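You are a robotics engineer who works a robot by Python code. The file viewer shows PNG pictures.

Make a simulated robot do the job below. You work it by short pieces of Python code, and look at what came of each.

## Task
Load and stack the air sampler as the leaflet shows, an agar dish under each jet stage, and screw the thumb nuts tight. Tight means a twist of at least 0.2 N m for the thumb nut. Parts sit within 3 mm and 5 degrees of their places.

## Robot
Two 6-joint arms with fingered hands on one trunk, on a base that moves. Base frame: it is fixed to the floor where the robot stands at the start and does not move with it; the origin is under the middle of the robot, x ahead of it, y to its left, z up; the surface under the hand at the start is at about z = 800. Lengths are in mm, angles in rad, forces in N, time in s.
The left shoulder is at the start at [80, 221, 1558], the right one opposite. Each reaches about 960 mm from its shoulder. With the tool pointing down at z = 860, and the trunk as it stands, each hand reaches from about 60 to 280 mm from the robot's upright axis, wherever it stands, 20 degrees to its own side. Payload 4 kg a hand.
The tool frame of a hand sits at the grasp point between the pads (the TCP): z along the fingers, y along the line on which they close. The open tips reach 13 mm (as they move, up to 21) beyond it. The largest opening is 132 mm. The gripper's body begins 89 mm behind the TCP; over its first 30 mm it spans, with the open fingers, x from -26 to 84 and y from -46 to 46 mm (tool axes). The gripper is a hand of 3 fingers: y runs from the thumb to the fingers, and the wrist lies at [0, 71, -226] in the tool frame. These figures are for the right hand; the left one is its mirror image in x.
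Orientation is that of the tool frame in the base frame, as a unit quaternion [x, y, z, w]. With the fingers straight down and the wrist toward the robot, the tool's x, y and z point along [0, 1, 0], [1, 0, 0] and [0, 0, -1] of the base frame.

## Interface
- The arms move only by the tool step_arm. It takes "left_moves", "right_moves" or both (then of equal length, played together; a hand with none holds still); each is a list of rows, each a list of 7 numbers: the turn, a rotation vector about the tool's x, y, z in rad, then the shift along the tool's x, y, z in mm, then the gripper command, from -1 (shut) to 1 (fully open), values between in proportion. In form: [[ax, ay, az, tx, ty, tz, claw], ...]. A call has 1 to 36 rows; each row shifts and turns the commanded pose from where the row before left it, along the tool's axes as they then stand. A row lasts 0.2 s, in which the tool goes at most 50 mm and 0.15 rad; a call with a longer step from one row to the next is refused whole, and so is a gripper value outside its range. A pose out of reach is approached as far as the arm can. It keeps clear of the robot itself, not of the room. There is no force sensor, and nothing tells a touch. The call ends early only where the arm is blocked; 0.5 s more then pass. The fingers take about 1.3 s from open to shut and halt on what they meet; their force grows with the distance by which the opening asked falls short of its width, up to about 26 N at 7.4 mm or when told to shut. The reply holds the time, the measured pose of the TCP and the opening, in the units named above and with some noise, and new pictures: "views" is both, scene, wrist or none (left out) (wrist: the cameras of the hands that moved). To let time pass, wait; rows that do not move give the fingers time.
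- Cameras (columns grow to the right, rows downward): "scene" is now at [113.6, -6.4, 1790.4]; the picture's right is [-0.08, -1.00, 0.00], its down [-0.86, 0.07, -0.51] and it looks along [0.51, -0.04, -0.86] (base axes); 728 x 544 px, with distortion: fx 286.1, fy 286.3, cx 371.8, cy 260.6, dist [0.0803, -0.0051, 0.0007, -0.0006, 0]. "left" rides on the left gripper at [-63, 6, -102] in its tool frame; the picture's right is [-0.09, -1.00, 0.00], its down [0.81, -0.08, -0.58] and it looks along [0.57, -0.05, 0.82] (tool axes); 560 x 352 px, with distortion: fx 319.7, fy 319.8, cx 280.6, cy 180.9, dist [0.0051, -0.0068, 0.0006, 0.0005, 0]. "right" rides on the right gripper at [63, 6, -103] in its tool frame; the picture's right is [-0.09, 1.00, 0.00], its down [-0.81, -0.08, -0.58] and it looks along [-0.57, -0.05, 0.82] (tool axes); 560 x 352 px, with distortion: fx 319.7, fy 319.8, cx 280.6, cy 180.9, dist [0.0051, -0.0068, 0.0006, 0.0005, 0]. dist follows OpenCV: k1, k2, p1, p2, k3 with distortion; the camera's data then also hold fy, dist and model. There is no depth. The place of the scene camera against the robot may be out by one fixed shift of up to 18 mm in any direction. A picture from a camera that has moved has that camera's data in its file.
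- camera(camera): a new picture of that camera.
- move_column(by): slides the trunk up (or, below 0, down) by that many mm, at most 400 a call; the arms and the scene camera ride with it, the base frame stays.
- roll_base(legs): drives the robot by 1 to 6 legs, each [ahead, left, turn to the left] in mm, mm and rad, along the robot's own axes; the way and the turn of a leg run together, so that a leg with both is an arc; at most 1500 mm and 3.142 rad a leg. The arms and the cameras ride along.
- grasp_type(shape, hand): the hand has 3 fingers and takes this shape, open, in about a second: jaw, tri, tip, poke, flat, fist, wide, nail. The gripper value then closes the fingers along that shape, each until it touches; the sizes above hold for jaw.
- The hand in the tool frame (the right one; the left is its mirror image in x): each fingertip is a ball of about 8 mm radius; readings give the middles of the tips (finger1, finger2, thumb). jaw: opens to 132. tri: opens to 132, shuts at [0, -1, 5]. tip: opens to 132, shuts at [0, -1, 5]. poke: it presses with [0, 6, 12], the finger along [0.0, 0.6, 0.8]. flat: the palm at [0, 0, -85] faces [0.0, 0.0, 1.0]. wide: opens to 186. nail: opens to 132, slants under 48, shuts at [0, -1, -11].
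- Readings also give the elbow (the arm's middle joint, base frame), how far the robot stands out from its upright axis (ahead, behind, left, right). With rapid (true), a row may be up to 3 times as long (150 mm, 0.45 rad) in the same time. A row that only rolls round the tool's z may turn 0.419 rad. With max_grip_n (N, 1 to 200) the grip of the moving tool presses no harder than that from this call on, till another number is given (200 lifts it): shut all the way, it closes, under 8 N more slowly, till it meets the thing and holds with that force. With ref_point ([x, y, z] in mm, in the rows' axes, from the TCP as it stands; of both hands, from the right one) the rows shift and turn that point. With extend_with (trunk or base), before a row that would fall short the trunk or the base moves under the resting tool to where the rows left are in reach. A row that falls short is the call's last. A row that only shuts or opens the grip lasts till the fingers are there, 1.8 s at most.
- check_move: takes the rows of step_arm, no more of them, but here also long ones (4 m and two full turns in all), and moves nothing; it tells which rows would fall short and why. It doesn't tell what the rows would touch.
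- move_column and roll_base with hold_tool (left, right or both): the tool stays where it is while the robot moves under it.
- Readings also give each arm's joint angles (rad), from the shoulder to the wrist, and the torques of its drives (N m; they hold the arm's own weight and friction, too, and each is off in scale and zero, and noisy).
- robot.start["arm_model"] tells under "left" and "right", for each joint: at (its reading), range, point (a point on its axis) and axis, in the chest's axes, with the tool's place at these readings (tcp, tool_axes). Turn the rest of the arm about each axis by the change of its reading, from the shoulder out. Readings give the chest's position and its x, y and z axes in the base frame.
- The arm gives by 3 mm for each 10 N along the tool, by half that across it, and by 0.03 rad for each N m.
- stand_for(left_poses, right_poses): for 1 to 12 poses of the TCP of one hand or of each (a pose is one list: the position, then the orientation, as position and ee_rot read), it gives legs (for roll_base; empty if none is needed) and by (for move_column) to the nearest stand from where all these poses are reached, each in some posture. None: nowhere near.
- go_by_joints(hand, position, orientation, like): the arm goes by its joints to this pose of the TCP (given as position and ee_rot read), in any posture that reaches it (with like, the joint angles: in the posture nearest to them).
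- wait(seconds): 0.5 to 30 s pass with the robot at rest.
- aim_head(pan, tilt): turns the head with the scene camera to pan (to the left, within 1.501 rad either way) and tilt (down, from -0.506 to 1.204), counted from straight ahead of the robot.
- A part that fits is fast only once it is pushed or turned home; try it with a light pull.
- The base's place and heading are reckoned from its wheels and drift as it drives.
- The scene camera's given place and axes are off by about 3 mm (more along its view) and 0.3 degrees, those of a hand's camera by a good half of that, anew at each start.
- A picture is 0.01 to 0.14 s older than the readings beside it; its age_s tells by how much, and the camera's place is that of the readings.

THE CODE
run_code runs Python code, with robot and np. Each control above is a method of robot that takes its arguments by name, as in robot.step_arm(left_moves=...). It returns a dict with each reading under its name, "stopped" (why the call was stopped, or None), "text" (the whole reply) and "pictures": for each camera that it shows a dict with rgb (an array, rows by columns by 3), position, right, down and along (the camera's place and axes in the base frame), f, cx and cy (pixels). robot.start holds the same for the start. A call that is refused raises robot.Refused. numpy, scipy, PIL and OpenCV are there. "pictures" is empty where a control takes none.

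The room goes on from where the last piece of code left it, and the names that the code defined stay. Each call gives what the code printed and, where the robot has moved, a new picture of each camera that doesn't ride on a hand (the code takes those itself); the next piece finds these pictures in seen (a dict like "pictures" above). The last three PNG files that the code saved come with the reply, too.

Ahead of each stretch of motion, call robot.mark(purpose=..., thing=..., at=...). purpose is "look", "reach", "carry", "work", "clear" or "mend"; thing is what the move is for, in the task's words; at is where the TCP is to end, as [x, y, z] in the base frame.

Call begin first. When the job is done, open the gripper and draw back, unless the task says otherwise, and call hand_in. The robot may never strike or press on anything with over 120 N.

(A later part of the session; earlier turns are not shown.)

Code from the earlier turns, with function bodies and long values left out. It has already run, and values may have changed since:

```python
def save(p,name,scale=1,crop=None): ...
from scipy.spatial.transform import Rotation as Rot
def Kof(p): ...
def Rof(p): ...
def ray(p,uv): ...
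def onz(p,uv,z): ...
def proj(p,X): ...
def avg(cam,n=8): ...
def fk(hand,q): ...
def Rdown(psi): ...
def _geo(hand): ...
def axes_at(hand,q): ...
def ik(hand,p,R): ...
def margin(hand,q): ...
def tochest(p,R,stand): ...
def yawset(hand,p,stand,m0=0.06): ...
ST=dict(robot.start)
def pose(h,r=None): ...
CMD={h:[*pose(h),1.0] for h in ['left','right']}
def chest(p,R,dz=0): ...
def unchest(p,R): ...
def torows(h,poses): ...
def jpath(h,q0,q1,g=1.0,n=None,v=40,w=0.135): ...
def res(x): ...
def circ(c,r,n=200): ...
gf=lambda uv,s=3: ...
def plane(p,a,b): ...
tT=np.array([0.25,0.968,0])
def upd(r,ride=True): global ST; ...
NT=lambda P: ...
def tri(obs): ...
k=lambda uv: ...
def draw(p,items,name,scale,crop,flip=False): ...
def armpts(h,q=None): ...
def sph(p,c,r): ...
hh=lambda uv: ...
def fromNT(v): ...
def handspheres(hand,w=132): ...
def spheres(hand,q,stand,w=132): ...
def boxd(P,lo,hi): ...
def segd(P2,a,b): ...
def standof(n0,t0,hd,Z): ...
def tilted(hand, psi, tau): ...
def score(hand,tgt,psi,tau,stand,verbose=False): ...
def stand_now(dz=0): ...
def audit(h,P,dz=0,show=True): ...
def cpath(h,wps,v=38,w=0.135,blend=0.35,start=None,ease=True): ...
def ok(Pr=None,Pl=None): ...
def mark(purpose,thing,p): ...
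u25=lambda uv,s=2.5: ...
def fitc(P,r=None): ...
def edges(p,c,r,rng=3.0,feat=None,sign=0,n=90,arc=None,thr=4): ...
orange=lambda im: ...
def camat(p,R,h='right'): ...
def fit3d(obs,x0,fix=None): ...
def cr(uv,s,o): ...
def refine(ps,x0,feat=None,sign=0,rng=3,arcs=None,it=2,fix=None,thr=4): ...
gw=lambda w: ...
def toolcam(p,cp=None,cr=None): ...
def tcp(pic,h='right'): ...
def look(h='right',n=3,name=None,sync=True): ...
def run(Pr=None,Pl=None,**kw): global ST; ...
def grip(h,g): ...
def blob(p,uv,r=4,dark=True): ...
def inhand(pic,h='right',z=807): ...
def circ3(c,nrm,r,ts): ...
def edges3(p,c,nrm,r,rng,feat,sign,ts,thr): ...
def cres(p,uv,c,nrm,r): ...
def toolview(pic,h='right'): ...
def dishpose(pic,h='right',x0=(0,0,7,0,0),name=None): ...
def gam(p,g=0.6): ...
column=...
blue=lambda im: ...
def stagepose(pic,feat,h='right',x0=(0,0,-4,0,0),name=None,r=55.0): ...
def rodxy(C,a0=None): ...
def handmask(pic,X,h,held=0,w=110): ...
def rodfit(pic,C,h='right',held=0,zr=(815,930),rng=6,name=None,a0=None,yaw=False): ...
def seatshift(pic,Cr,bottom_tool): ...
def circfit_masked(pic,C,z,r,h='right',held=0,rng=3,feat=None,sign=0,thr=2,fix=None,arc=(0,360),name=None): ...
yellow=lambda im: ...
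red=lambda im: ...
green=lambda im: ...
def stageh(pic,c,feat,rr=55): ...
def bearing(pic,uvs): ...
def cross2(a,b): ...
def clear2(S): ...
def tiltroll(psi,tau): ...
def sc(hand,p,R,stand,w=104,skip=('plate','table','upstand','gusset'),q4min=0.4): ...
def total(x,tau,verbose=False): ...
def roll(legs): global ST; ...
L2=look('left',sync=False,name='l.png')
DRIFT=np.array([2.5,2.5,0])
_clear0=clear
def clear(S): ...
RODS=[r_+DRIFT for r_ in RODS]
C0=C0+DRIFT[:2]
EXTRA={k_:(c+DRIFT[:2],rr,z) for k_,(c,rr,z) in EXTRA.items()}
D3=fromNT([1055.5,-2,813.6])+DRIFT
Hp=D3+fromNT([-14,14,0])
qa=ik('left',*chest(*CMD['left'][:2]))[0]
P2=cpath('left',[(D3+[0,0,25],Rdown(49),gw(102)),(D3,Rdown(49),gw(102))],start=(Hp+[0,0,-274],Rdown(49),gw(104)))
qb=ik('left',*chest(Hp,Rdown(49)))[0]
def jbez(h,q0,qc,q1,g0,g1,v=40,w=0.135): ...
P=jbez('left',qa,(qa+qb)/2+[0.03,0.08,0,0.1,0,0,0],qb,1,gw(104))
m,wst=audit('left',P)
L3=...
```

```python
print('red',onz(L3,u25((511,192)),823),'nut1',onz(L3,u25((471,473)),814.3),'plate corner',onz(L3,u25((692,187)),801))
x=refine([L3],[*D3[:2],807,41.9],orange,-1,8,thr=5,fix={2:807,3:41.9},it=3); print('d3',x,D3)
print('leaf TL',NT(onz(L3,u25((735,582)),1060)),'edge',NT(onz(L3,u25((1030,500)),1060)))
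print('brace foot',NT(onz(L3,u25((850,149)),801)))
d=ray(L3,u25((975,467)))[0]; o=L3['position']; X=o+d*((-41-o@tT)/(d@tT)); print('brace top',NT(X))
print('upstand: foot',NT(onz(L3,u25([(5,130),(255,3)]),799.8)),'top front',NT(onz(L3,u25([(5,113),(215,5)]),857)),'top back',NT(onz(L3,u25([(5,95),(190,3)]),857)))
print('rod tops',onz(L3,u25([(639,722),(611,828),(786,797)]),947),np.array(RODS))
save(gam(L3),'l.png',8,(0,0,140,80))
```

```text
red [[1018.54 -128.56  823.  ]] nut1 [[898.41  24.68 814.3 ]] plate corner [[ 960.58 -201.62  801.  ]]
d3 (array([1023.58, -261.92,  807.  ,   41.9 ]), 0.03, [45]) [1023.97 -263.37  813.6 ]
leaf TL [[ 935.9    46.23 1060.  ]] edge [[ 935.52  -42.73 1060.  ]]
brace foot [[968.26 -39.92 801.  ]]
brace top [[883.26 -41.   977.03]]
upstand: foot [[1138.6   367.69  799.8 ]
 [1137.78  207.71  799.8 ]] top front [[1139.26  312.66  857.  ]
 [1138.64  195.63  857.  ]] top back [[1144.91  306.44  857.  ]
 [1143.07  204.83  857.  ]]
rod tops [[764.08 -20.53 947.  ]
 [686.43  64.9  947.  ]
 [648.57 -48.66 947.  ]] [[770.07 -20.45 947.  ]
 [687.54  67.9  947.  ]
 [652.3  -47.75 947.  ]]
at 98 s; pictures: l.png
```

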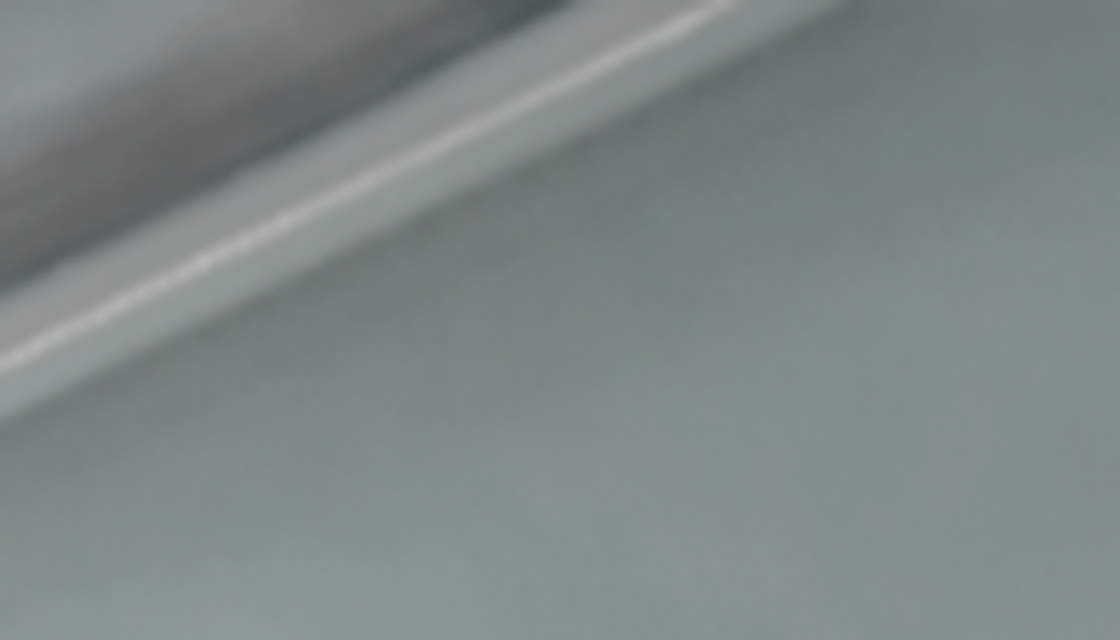

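```python
mark('reach','agar dish behind the leaflet',CMD['left'][0]-[0,0,262]); column(-262)
L4=look('left',name='l.png')
x=refine([L4],[1023.6,-262,807,41.9],orange,-1,6,thr=5,fix={3:41.9},it=3); print('d3',x)
print(refine([L4],[1023.6,-262,807,41.9],orange,-1,6,thr=5,fix={2:807},it=3))
tc=toolview(L4,'left'); draw(tc,[(sph(tc,np.array(t),8),'red') for t in ST['left_fingertips']],'a.png',3,(0,0,560,352))
```

```text
{'time': 101.8, 'stopped': None, 'chest position': [297.2, 115.3, 1211.6], 'right_position': [187.4, -391.2, 709.9], 'left_position': [1012.1, -244.5, 873.1]}
  left tcp [1012.45 -244.46  873.63] off aim [-1.41  1.99  0.62] deg [ 0.01  0.14 -0.12]
d3 (array([1023.01, -260.5 ,  808.75,   41.9 ]), 0.08, [65])
(array([1022.58, -260.29,  807.  ,   42.34]), 0.08, [65])
at 102 s; pictures: scene, l.png, a.png
```

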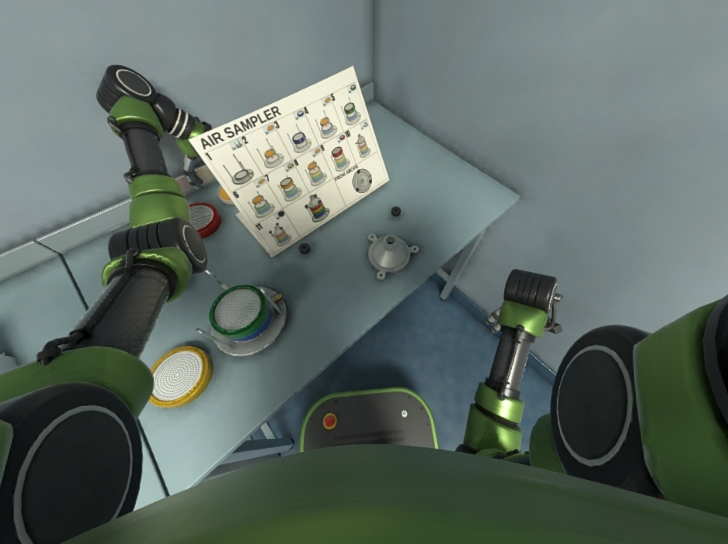

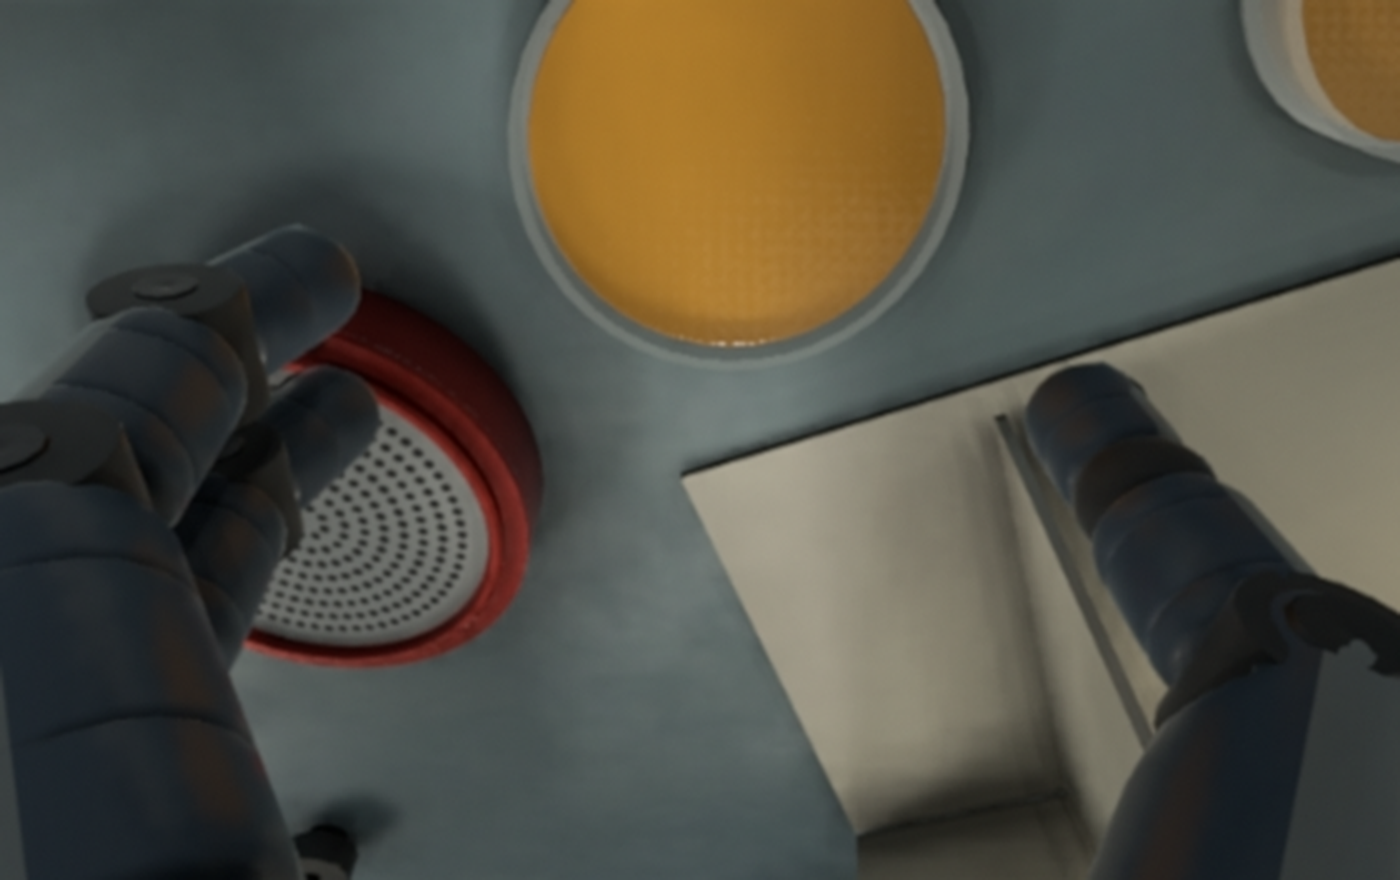

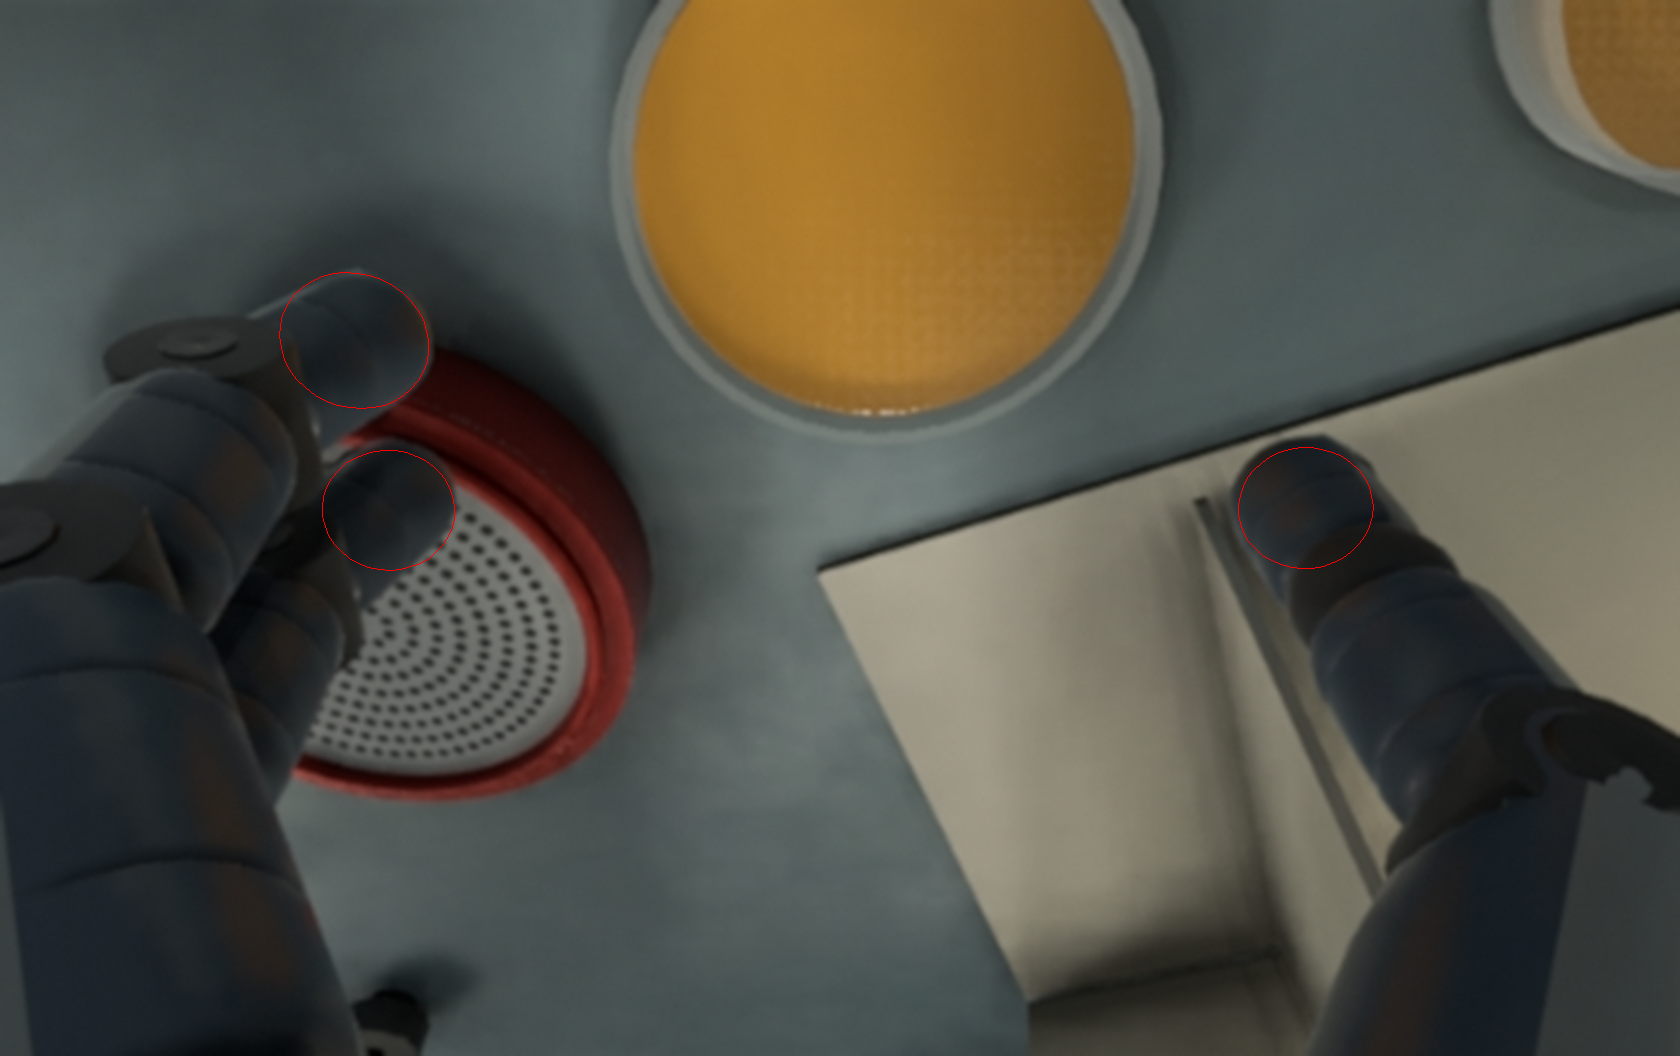

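```python
G=np.array([1022.9,-260.4,814.6]); Rk=Rdown(49)
P=cpath('left',[(G+[0,0,24],Rk,gw(102),25),(G,Rk,gw(102),12)]); m,wst=audit('left',P)
if m>0.05 and ok(Pl=P):
    mark('reach','agar dish behind the leaflet',G); run(Pl=P+[(G,Rk,gw(84))])
    L5=look('left',sync=False,name='l.png'); c,nrm=dishpose(L5,'left')
```

```text
left 6 rows; joint margin 0.15 (j6) max dq 0.09 {'board': 42, 'gusset': 52, 'plate': 40, 'wall': 17, 'upstand': 28, 'rods': 23, 'table': 3, 'red': 21, 'stack': 91}
left t 105.6 read [1024.6 -262.7  813.9] w 82.6 tips [[-11.4, 49.1, 4.5], [12.1, 49.9, 5.2], [-0.7, -53.1, 4.6]]
  left tcp [1024.38 -262.52  815.17] off aim [ 1.48 -2.12  0.57] deg [0.17 0.06 0.03]
  agar centre in tool [ 0.88 -1.87  6.25] tilt deg [-1.26 -0.15] n 117 res 0.15 bottom centre [ 0.73 -1.88 13.25]
at 106 s; pictures: scene, l.png
```

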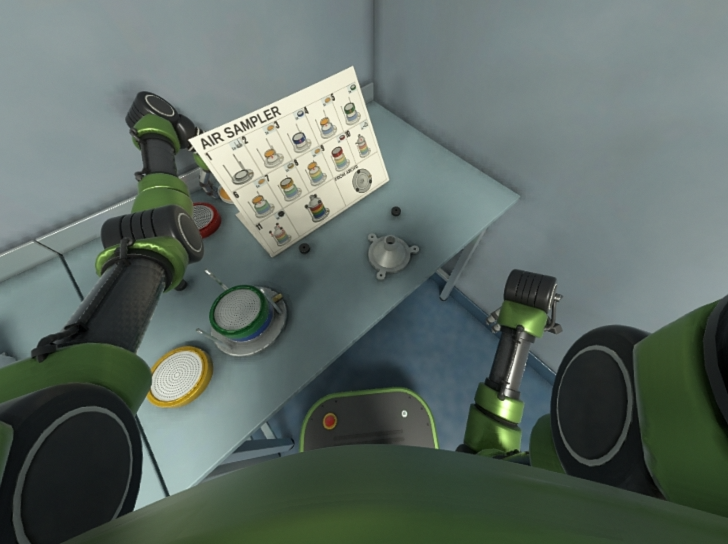

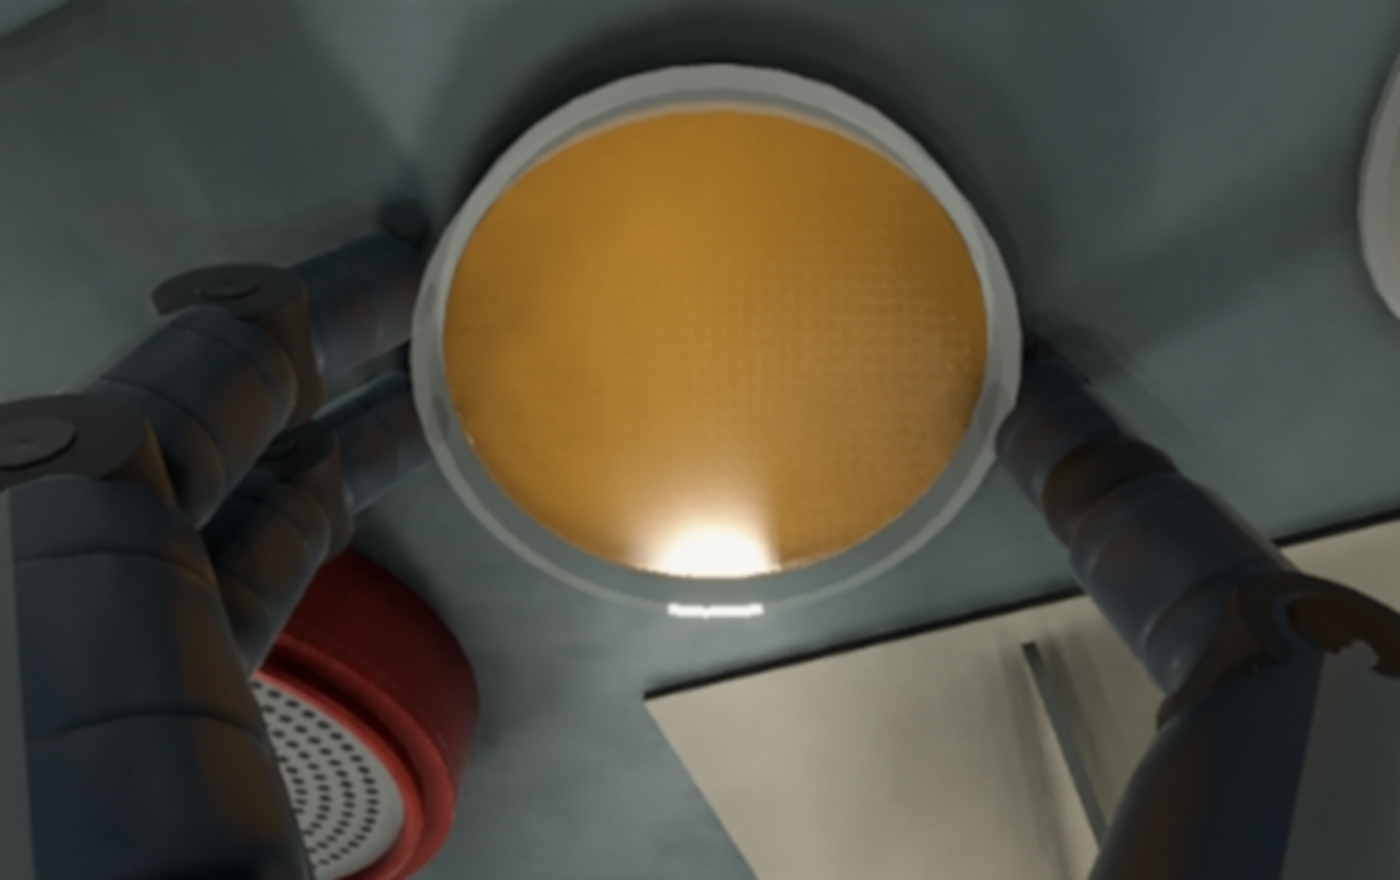

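```python
p0,Rk,g=CMD['left']
P=cpath('left',[(p0+fromNT([-8,8,26]),Rk,g,14)]); audit('left',P)
mark('carry','agar dish',P[-1][0]); run(Pl=P)
L6=look('left',sync=False,name='a.png'); c,nrm=dishpose(L6,'left')
if c[2]<7.6 and abs(nrm[0])<0.1:
    mark('carry','agar dish',CMD['left'][0]+[0,0,280]); column(280)
    L7=look('left',sync=False,name='l.png'); c,nrm=dishpose(L7,'left')
```

```text
left 4 rows; joint margin 0.21 (j6) max dq 0.07 {'board': 45, 'gusset': 55, 'plate': 44, 'wall': 18, 'upstand': 33, 'rods': 23, 'table': 7, 'red': 19, 'stack': 91}
left t 106.8 read [1018.4 -251.5  838.2] w 82.5 tips [[-11.4, 49.1, 4.5], [12.1, 49.9, 5.2], [-0.7, -53.1, 4.6]]
  left tcp [1017.8  -251.39  840.23] off aim [ 0.64 -0.73 -0.37] deg [0.03 0.01 0.16]
  agar centre in tool [ 0.83 -1.87  6.17] tilt deg [-1.44 -0.11] n 110 res 0.13 bottom centre [ 0.65 -1.89 13.17]
{'time': 110.9, 'stopped': None, 'chest position': [298.0, 115.1, 1489.6], 'right_position': [187.3, -392.3, 989.6], 'left_position': [1017.4, -252.7, 1118.4]}
  left tcp [1017.16 -251.6  1118.66] off aim [ 0.   -0.95 -1.94] deg [0.08 0.01 0.07]
  agar centre in tool [ 0.97 -1.92  6.48] tilt deg [-1.21 -0.29] n 120 res 0.15 bottom centre [ 0.83 -1.95 13.48]
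at 111 s; pictures: scene, a.png, l.png
```

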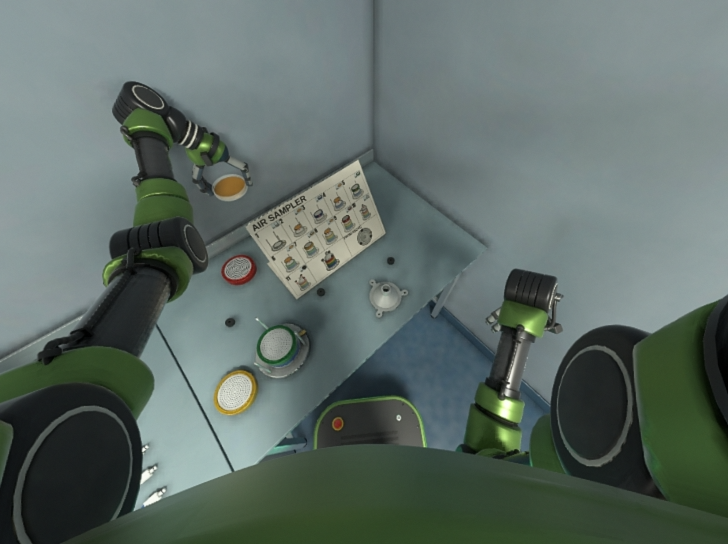

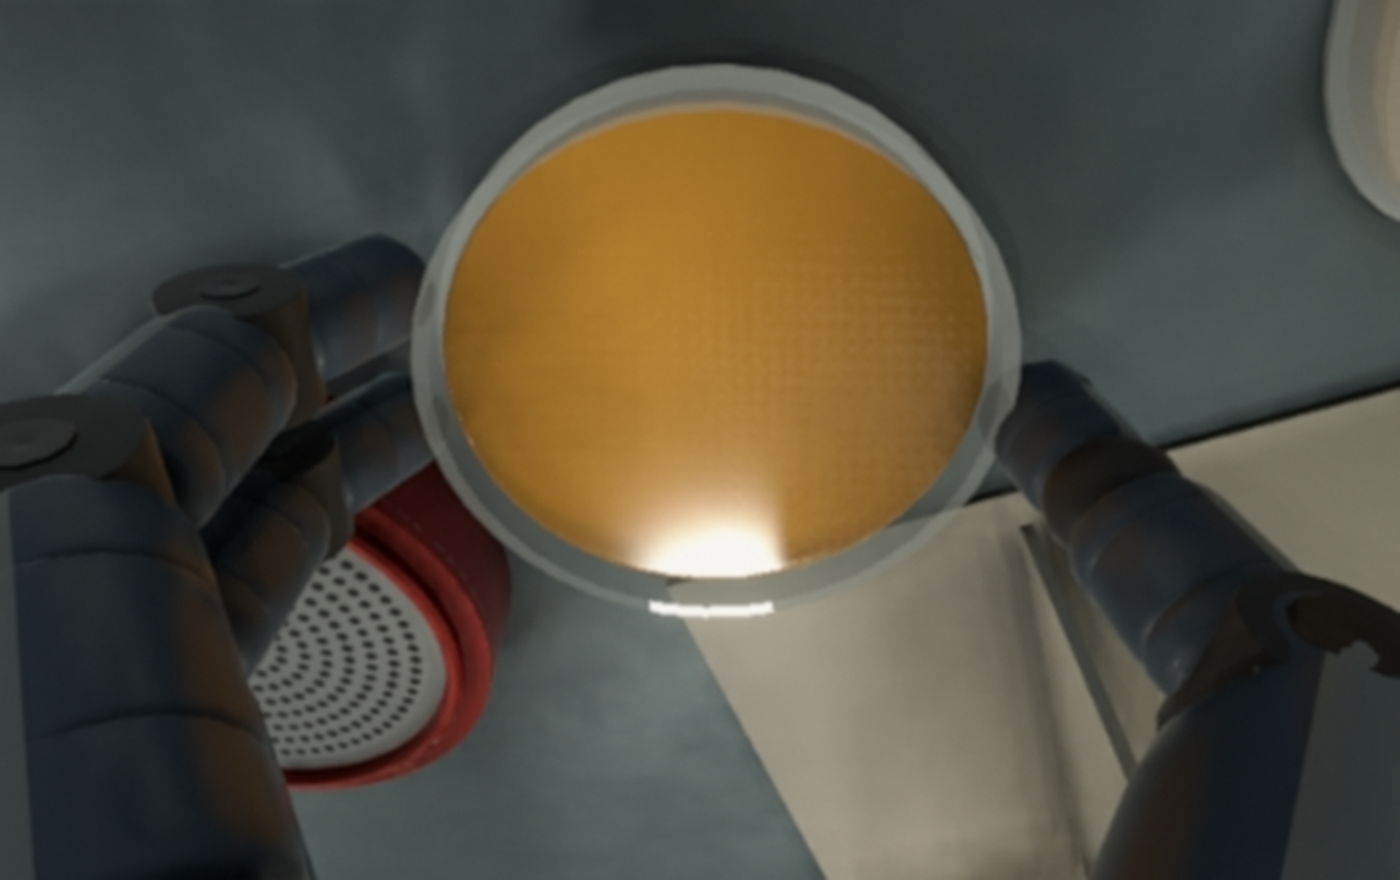

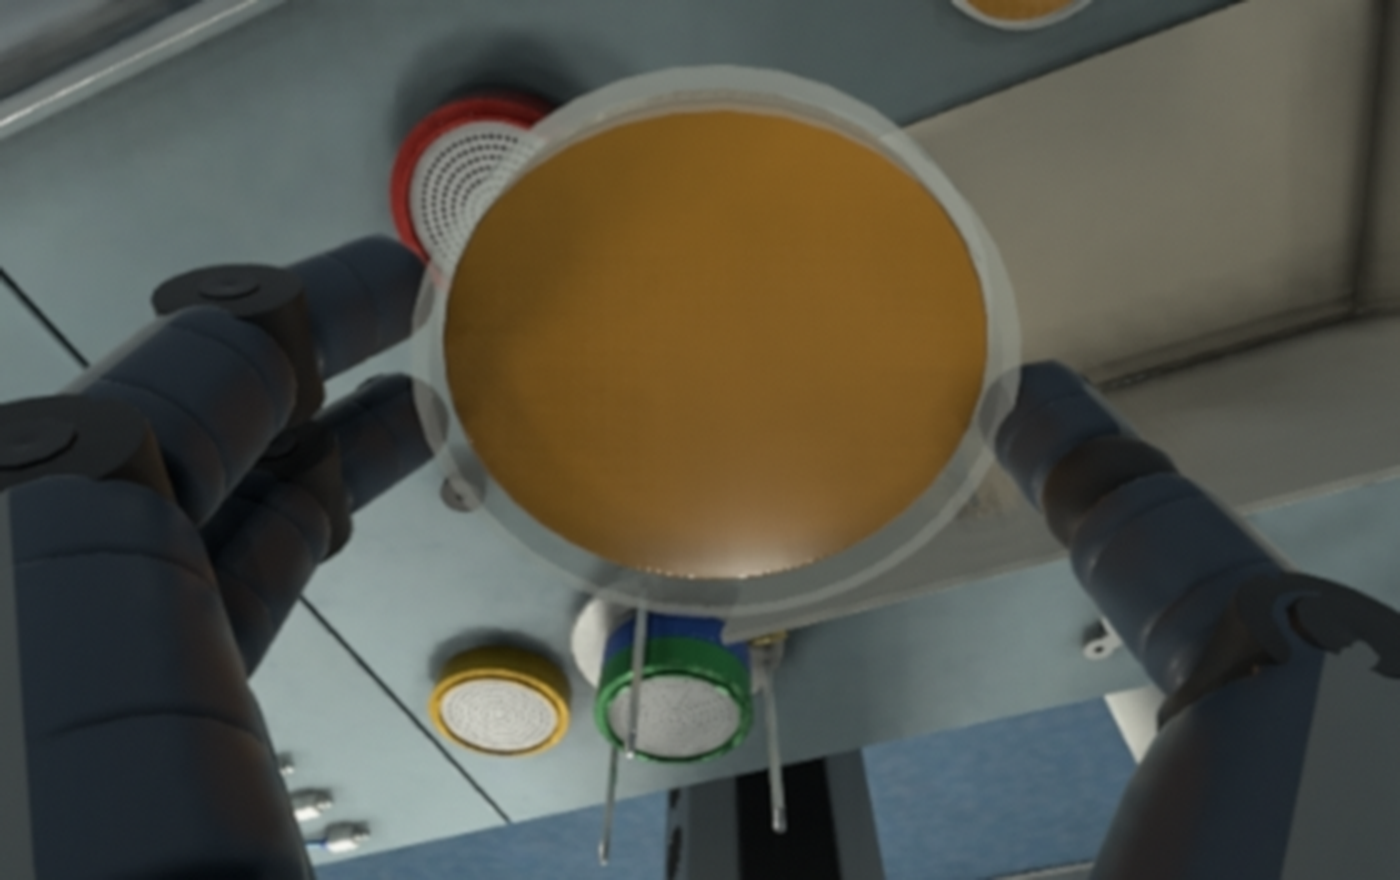

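```python
g=CMD['left'][2]; Rk=Rdown(66)
q=np.r_[701.8,-1.2,0]-Rk@np.array([0.8,-1.9,0])
P=cpath('left',[(fromNT([935,135,1100]),Rdown(58),g,32),(q+[35,-10,1005],Rk,g,32),(q+[0,0,976],Rk,g,22)]); m,wst=audit('left',P)
if m>0.05 and min(wst.values())>12 and ok(Pl=P):
    mark('carry','agar dish',P[-1][0]); run(Pl=P)
    L8=look('left',name='l.png'); c,nrm=dishpose(L8,'left')
    print('green',circfit_masked(L8,(701.8,-1.2),875,55,'left',held=45,feat=green,sign=-1,thr=3,rng=7,fix={3:55}))
```

```text
left 17 rows; joint margin -0.03 (j6) max dq 0.17 {'board': 30, 'wall': 32, 'rods': 29, 'stack': 83}
at 111 s; pictures: none, as the robot has not moved
```

```python
P=cpath('left',[(fromNT([1005,150,1085]),Rdown(72),g,32),(fromNT([850,178,1005]),Rdown(72),g,32),(q+[30,-9,990],Rk,g,32),(q+[0,0,976],Rk,g,22)]); m,wst=audit('left',P)
if m>0.05 and min(wst.values())>12 and ok(Pl=P):
    mark('carry','agar dish',P[-1][0]); run(Pl=P)
    L8=look('left',name='l.png'); c,nrm=dishpose(L8,'left')
    print('green',circfit_masked(L8,(701.8,-1.2),875,55,'left',held=45,feat=green,sign=-1,thr=3,rng=7,fix={3:55}))
```

```text
left 18 rows; joint margin 0.15 (j6) max dq 0.14 {'board': 49, 'wall': 29, 'rods': 29, 'stack': 83}
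left t 115.1 read [702.6  -2.9 974.2] w 82.5 tips [[-11.4, 49.1, 4.5], [12.1, 49.9, 5.2], [-0.7, -53.1, 4.6]]
  left tcp [703.13  -3.75 975.65] off aim [-0.17 -3.96 -0.35] deg [ 0.24 -0.22  0.21]
  agar centre in tool [ 0.92 -2.07  6.63] tilt deg [-1.49  0.27] n 120 res 0.10 bottom centre [ 0.73 -2.03 13.63]
green (array([699.82,  -1.59, 874.41,  55.  ]), 0.04, 38)
at 115 s; pictures: scene, l.png
```

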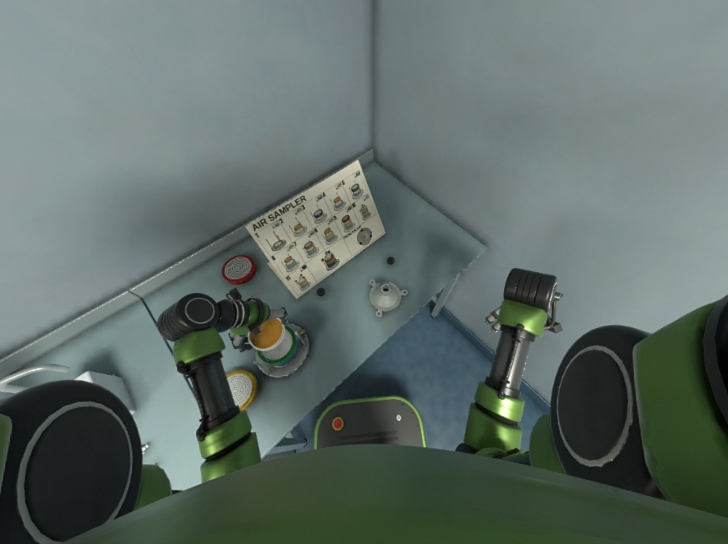

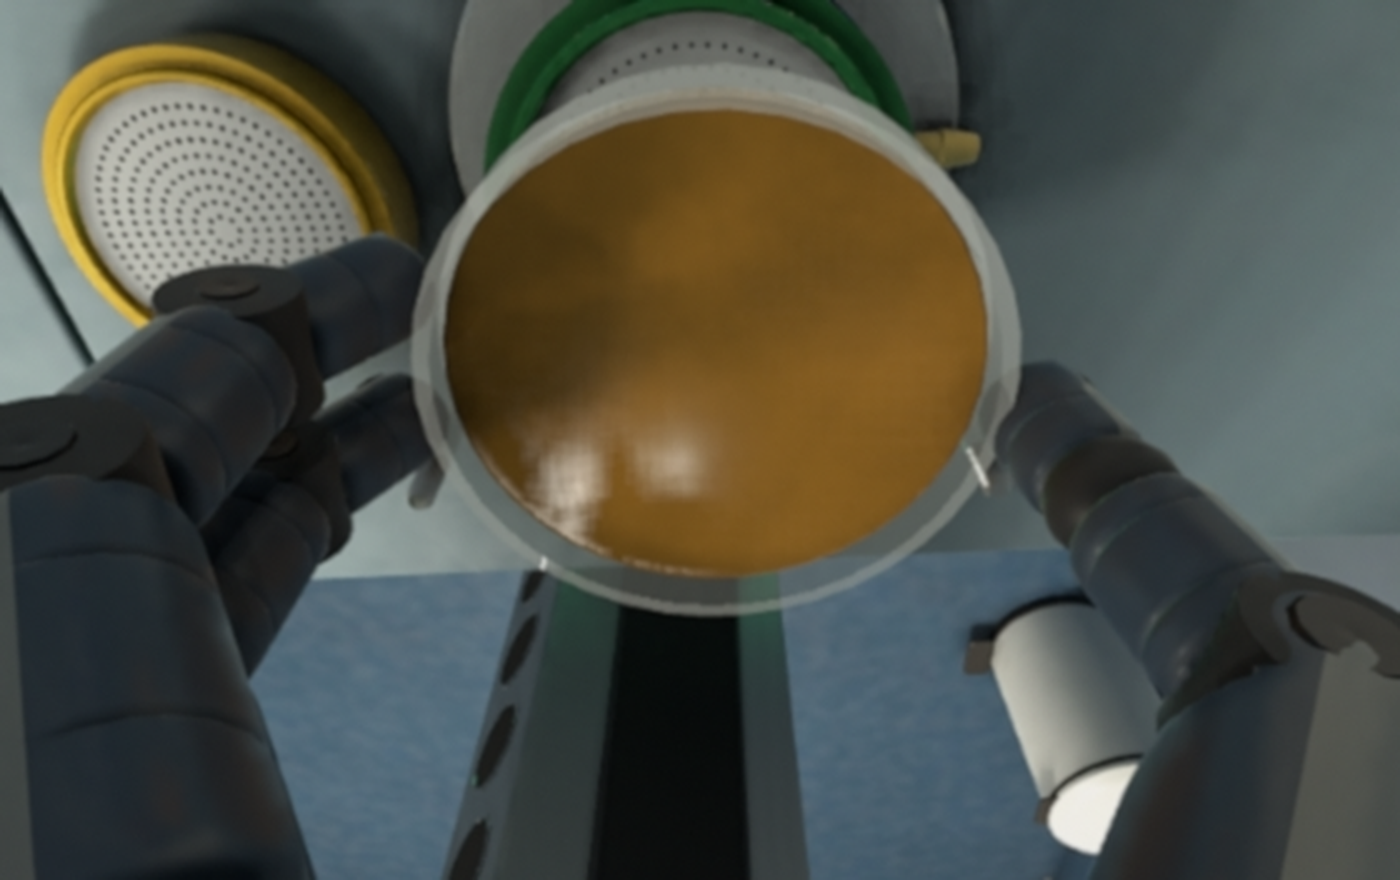

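```python
C0=np.array([700.0,-1.5]); RODS=[np.r_[c,947] for c in rodxy(C0)]; EXTRA['stack']=(C0,56,880)
g=CMD['left'][2]; Rk=Rot.from_rotvec(np.radians([-0.15,0.1,0])).as_matrix()@CMD['left'][1]
P=cpath('left',[(np.array([701.8,-0.3,966.]),Rk,g,12),(np.array([701.8,-0.3,903.]),Rk,g,30)]); m,wst=audit('left',P)
mark('carry','agar dish',P[-1][0]); run(Pl=P)
L9=look('left'); c,nrm=dishpose(L9,'left'); p,R=tcp(L9,'left'); print('dish bottom',p+R@(c+7*nrm))
print('green',circfit_masked(L9,C0,875,55,'left',held=45,feat=green,sign=-1,thr=3,rng=5,fix={3:55},name='a.png'))
try: Cr=rodfit(L9,C0,'left',held=45,zr=(880,945),rng=3,name='l.png')
except Exception as e: print(e)
```

```text
left 5 rows; joint margin 0.26 (j6) max dq 0.07 {'rods': 15, 'table': 90, 'stack': 10, 'yellow': 79}
left t 117.5 read [703.6   0.6 900.7] w 82.5 tips [[-11.4, 49.1, 4.5], [12.1, 49.9, 5.2], [-0.7, -53.1, 4.6]]
  left tcp [703.27   1.51 902.34] off aim [ 1.47  1.81 -0.66] deg [-0.   -0.06 -0.04]
  agar centre in tool [ 0.92 -2.04  6.63] tilt deg [-1.73  0.08] n 120 res 0.10 bottom centre [ 0.71 -2.03 13.63]
dish bottom [701.85  -0.04 888.7 ]
green (array([699.67,  -1.58, 874.48,  55.  ]), 0.07, 59)
   rod [684.24  66.5 ] shift 1.50 r 2.8 score 3.69 n 17
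  centre [698.9   -2.52] res [-0.]
at 118 s; pictures: scene, a.png, l.png
```

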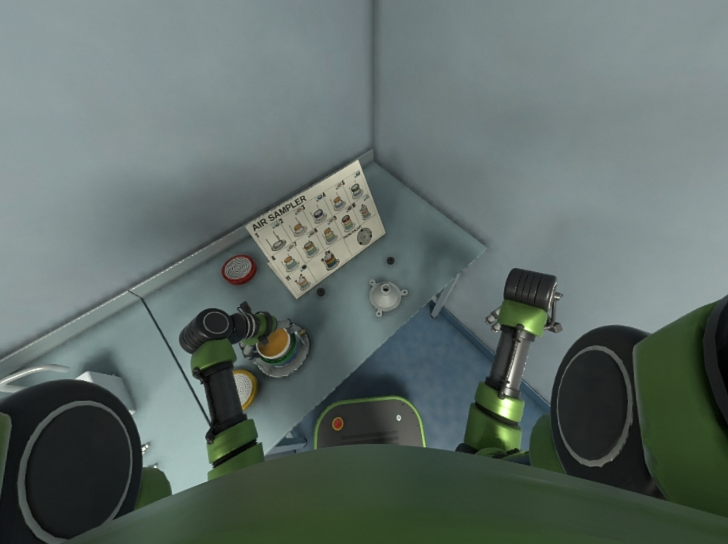

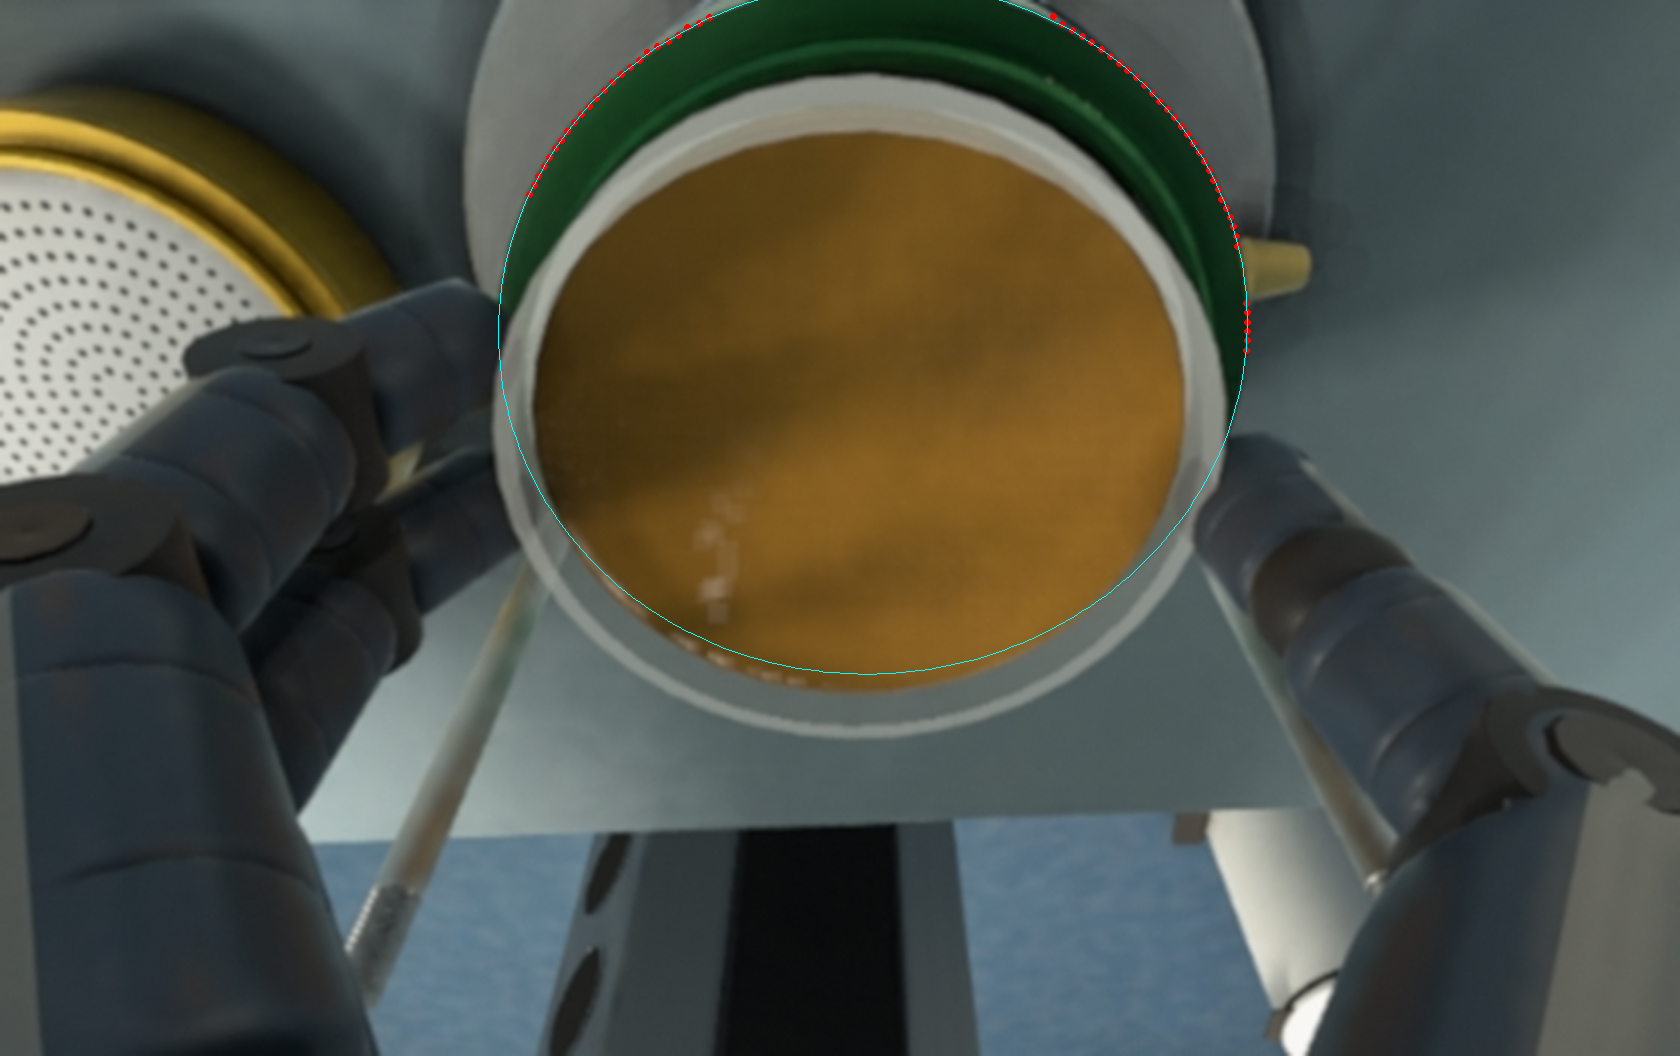

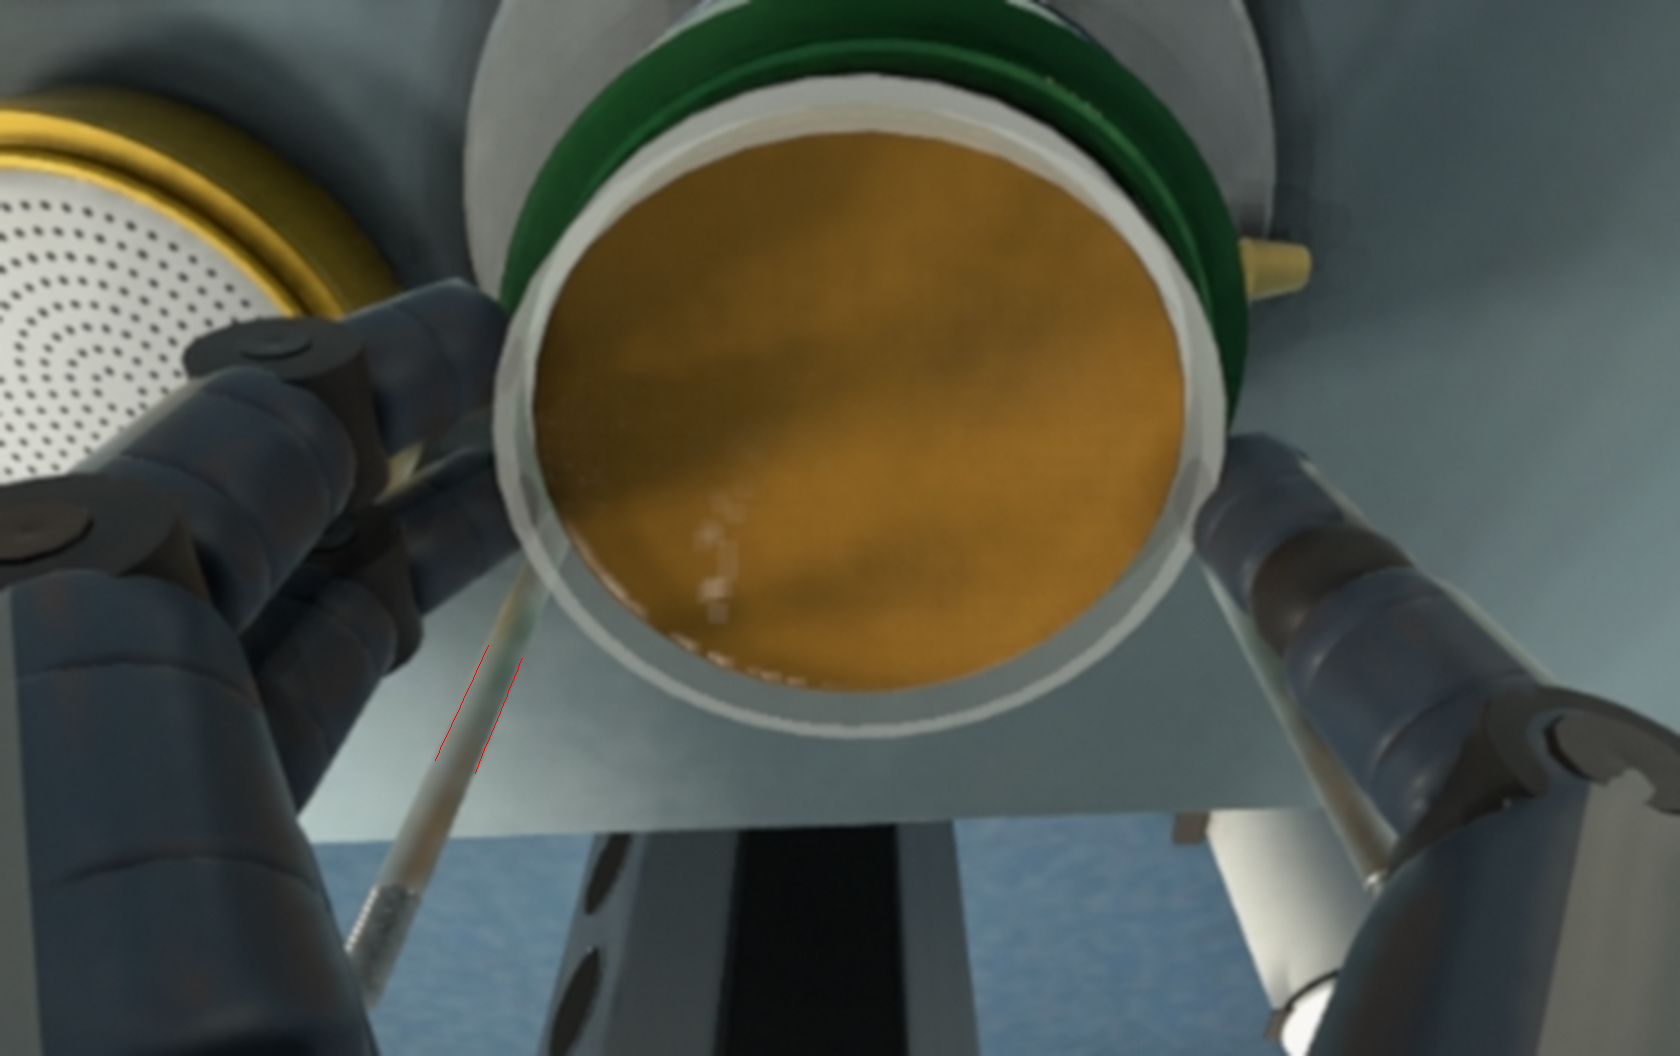

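```python
p0,Rk,g=CMD['left']; tgt=p0+[-1.9,-1.65,0]
P=[(tgt+[0,0,-dz],Rk,g) for dz in (3,7,9)]
mark('carry','agar dish',P[-1][0]); run(Pl=P)
def dishcheck(h,feat,z,name=None):
    pic=look(h,name=name); c,nrm=dishpose(pic,h); p,R=tcp(pic,h); b=p+R@(c+7*nrm)
    s=circfit_masked(pic,C0,z,55,h,held=45,feat=feat,sign=-1,thr=3,rng=4,fix={3:55}); cam=R[:,0]*(1 if h=='right' else -1)
    d=s[0][:3]+0.3*cam-b; print('  dish bottom',b,'stage',s,'shift',d[:2],'above shoulder %.1f'%-d[2]); return pic,d
L10,d=dishcheck('left',green,874.5,'l.png')
```

```text
left t 118.5 read [699.6  -0.7 892.9] w 82.5 tips [[-11.4, 49.1, 4.5], [12.1, 49.9, 5.2], [-0.7, -53.1, 4.6]]
  left tcp [698.25   0.36 894.96] off aim [-3.12  0.5   1.62] deg [ 0.06 -0.09 -0.04]
  agar centre in tool [ 0.92 -2.01  6.6 ] tilt deg [-1.63  0.09] n 117 res 0.11 bottom centre [ 0.72 -2.   13.59]
  dish bottom [696.85  -1.15 881.36] stage (array([697.89,  -0.67, 875.59,  55.  ]), 0.09, 65) shift [1.32 0.36] above shoulder 5.8
at 119 s; pictures: scene, l.png
```

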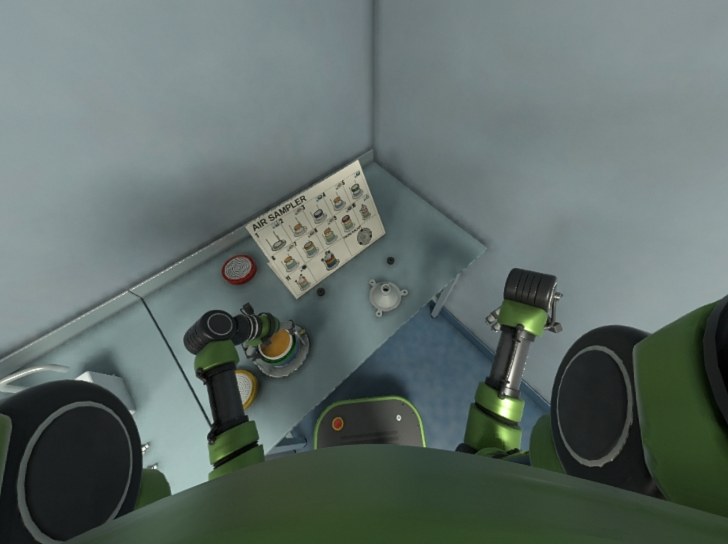

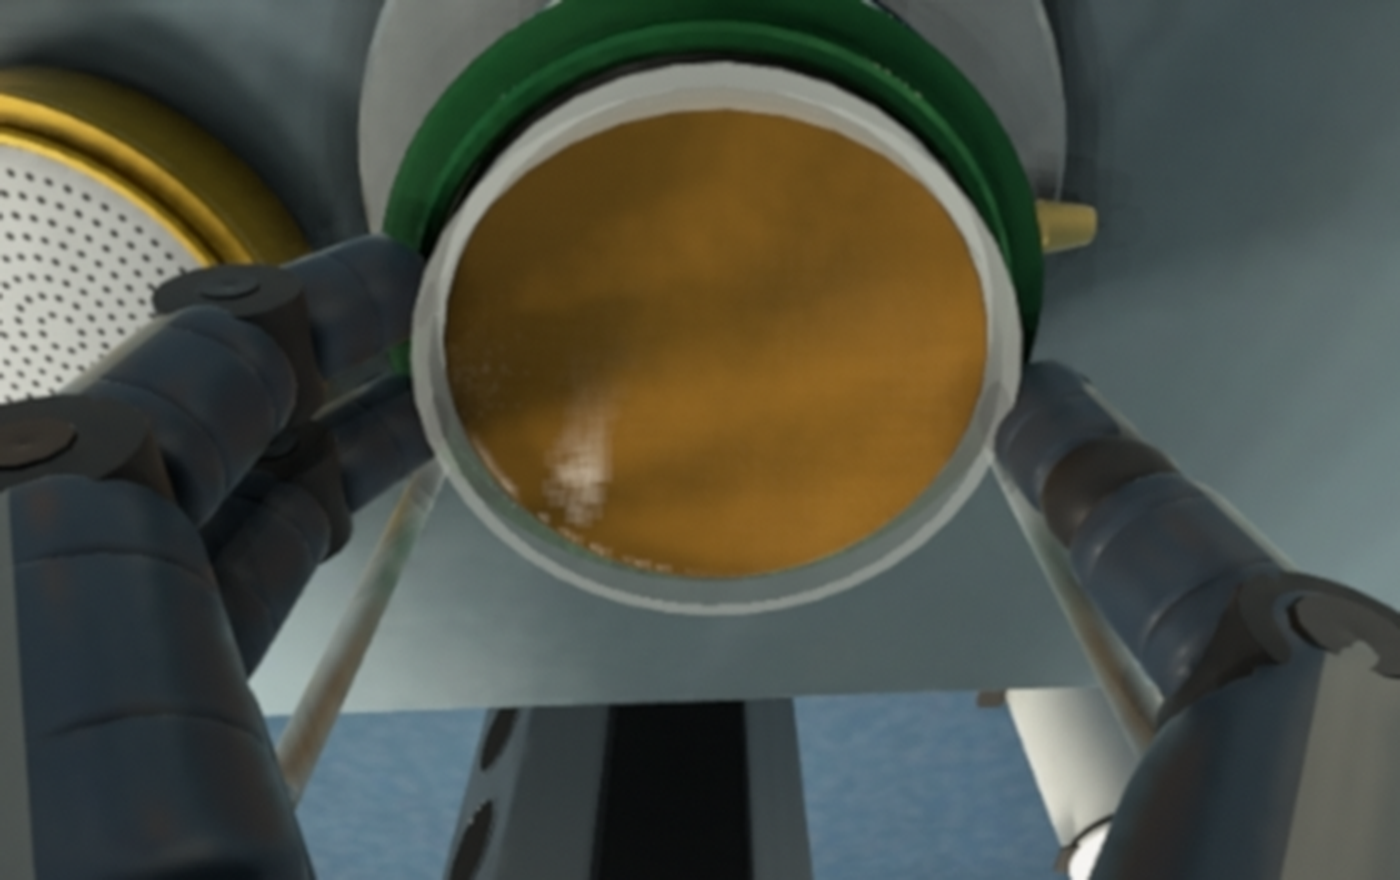

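```python
p0,Rk,g=CMD['left']; tgt=p0+[1.0,0.3,-3]
P=[(p0+[1.0,0.3,-0.5],Rk,g),(tgt,Rk,g),(tgt,Rk,gw(98))]
mark('carry','agar dish',tgt); run(Pl=P)
L11,d=dishcheck('left',green,875,'l.png')
print('yellow',onz(L9,u25((110,378),3),823))
```

```text
left t 120.2 read [699.9  -0.1 890.9] w 95.6 tips [[-12.2, 56.5, 5.2], [12.3, 57.2, 4.8], [0.5, -58.6, 3.3]]
  left tcp [700.04   0.53 891.42] off aim [ 0.79 -0.13 -0.54] deg [0.03 0.05 0.08]
  agar centre in tool [ 1.26 -1.53  6.64] tilt deg [-1.27  0.2 ] n 120 res 0.11 bottom centre [ 1.11 -1.5  13.64]
  dish bottom [698.48  -0.36 877.77] stage (array([698.58,  -1.13, 875.18,  55.  ]), 0.11, 69) shift [ 0.38 -0.9 ] above shoulder 2.6
yellow [[729.99 152.77 823.  ]]
at 120 s; pictures: scene, l.png
```

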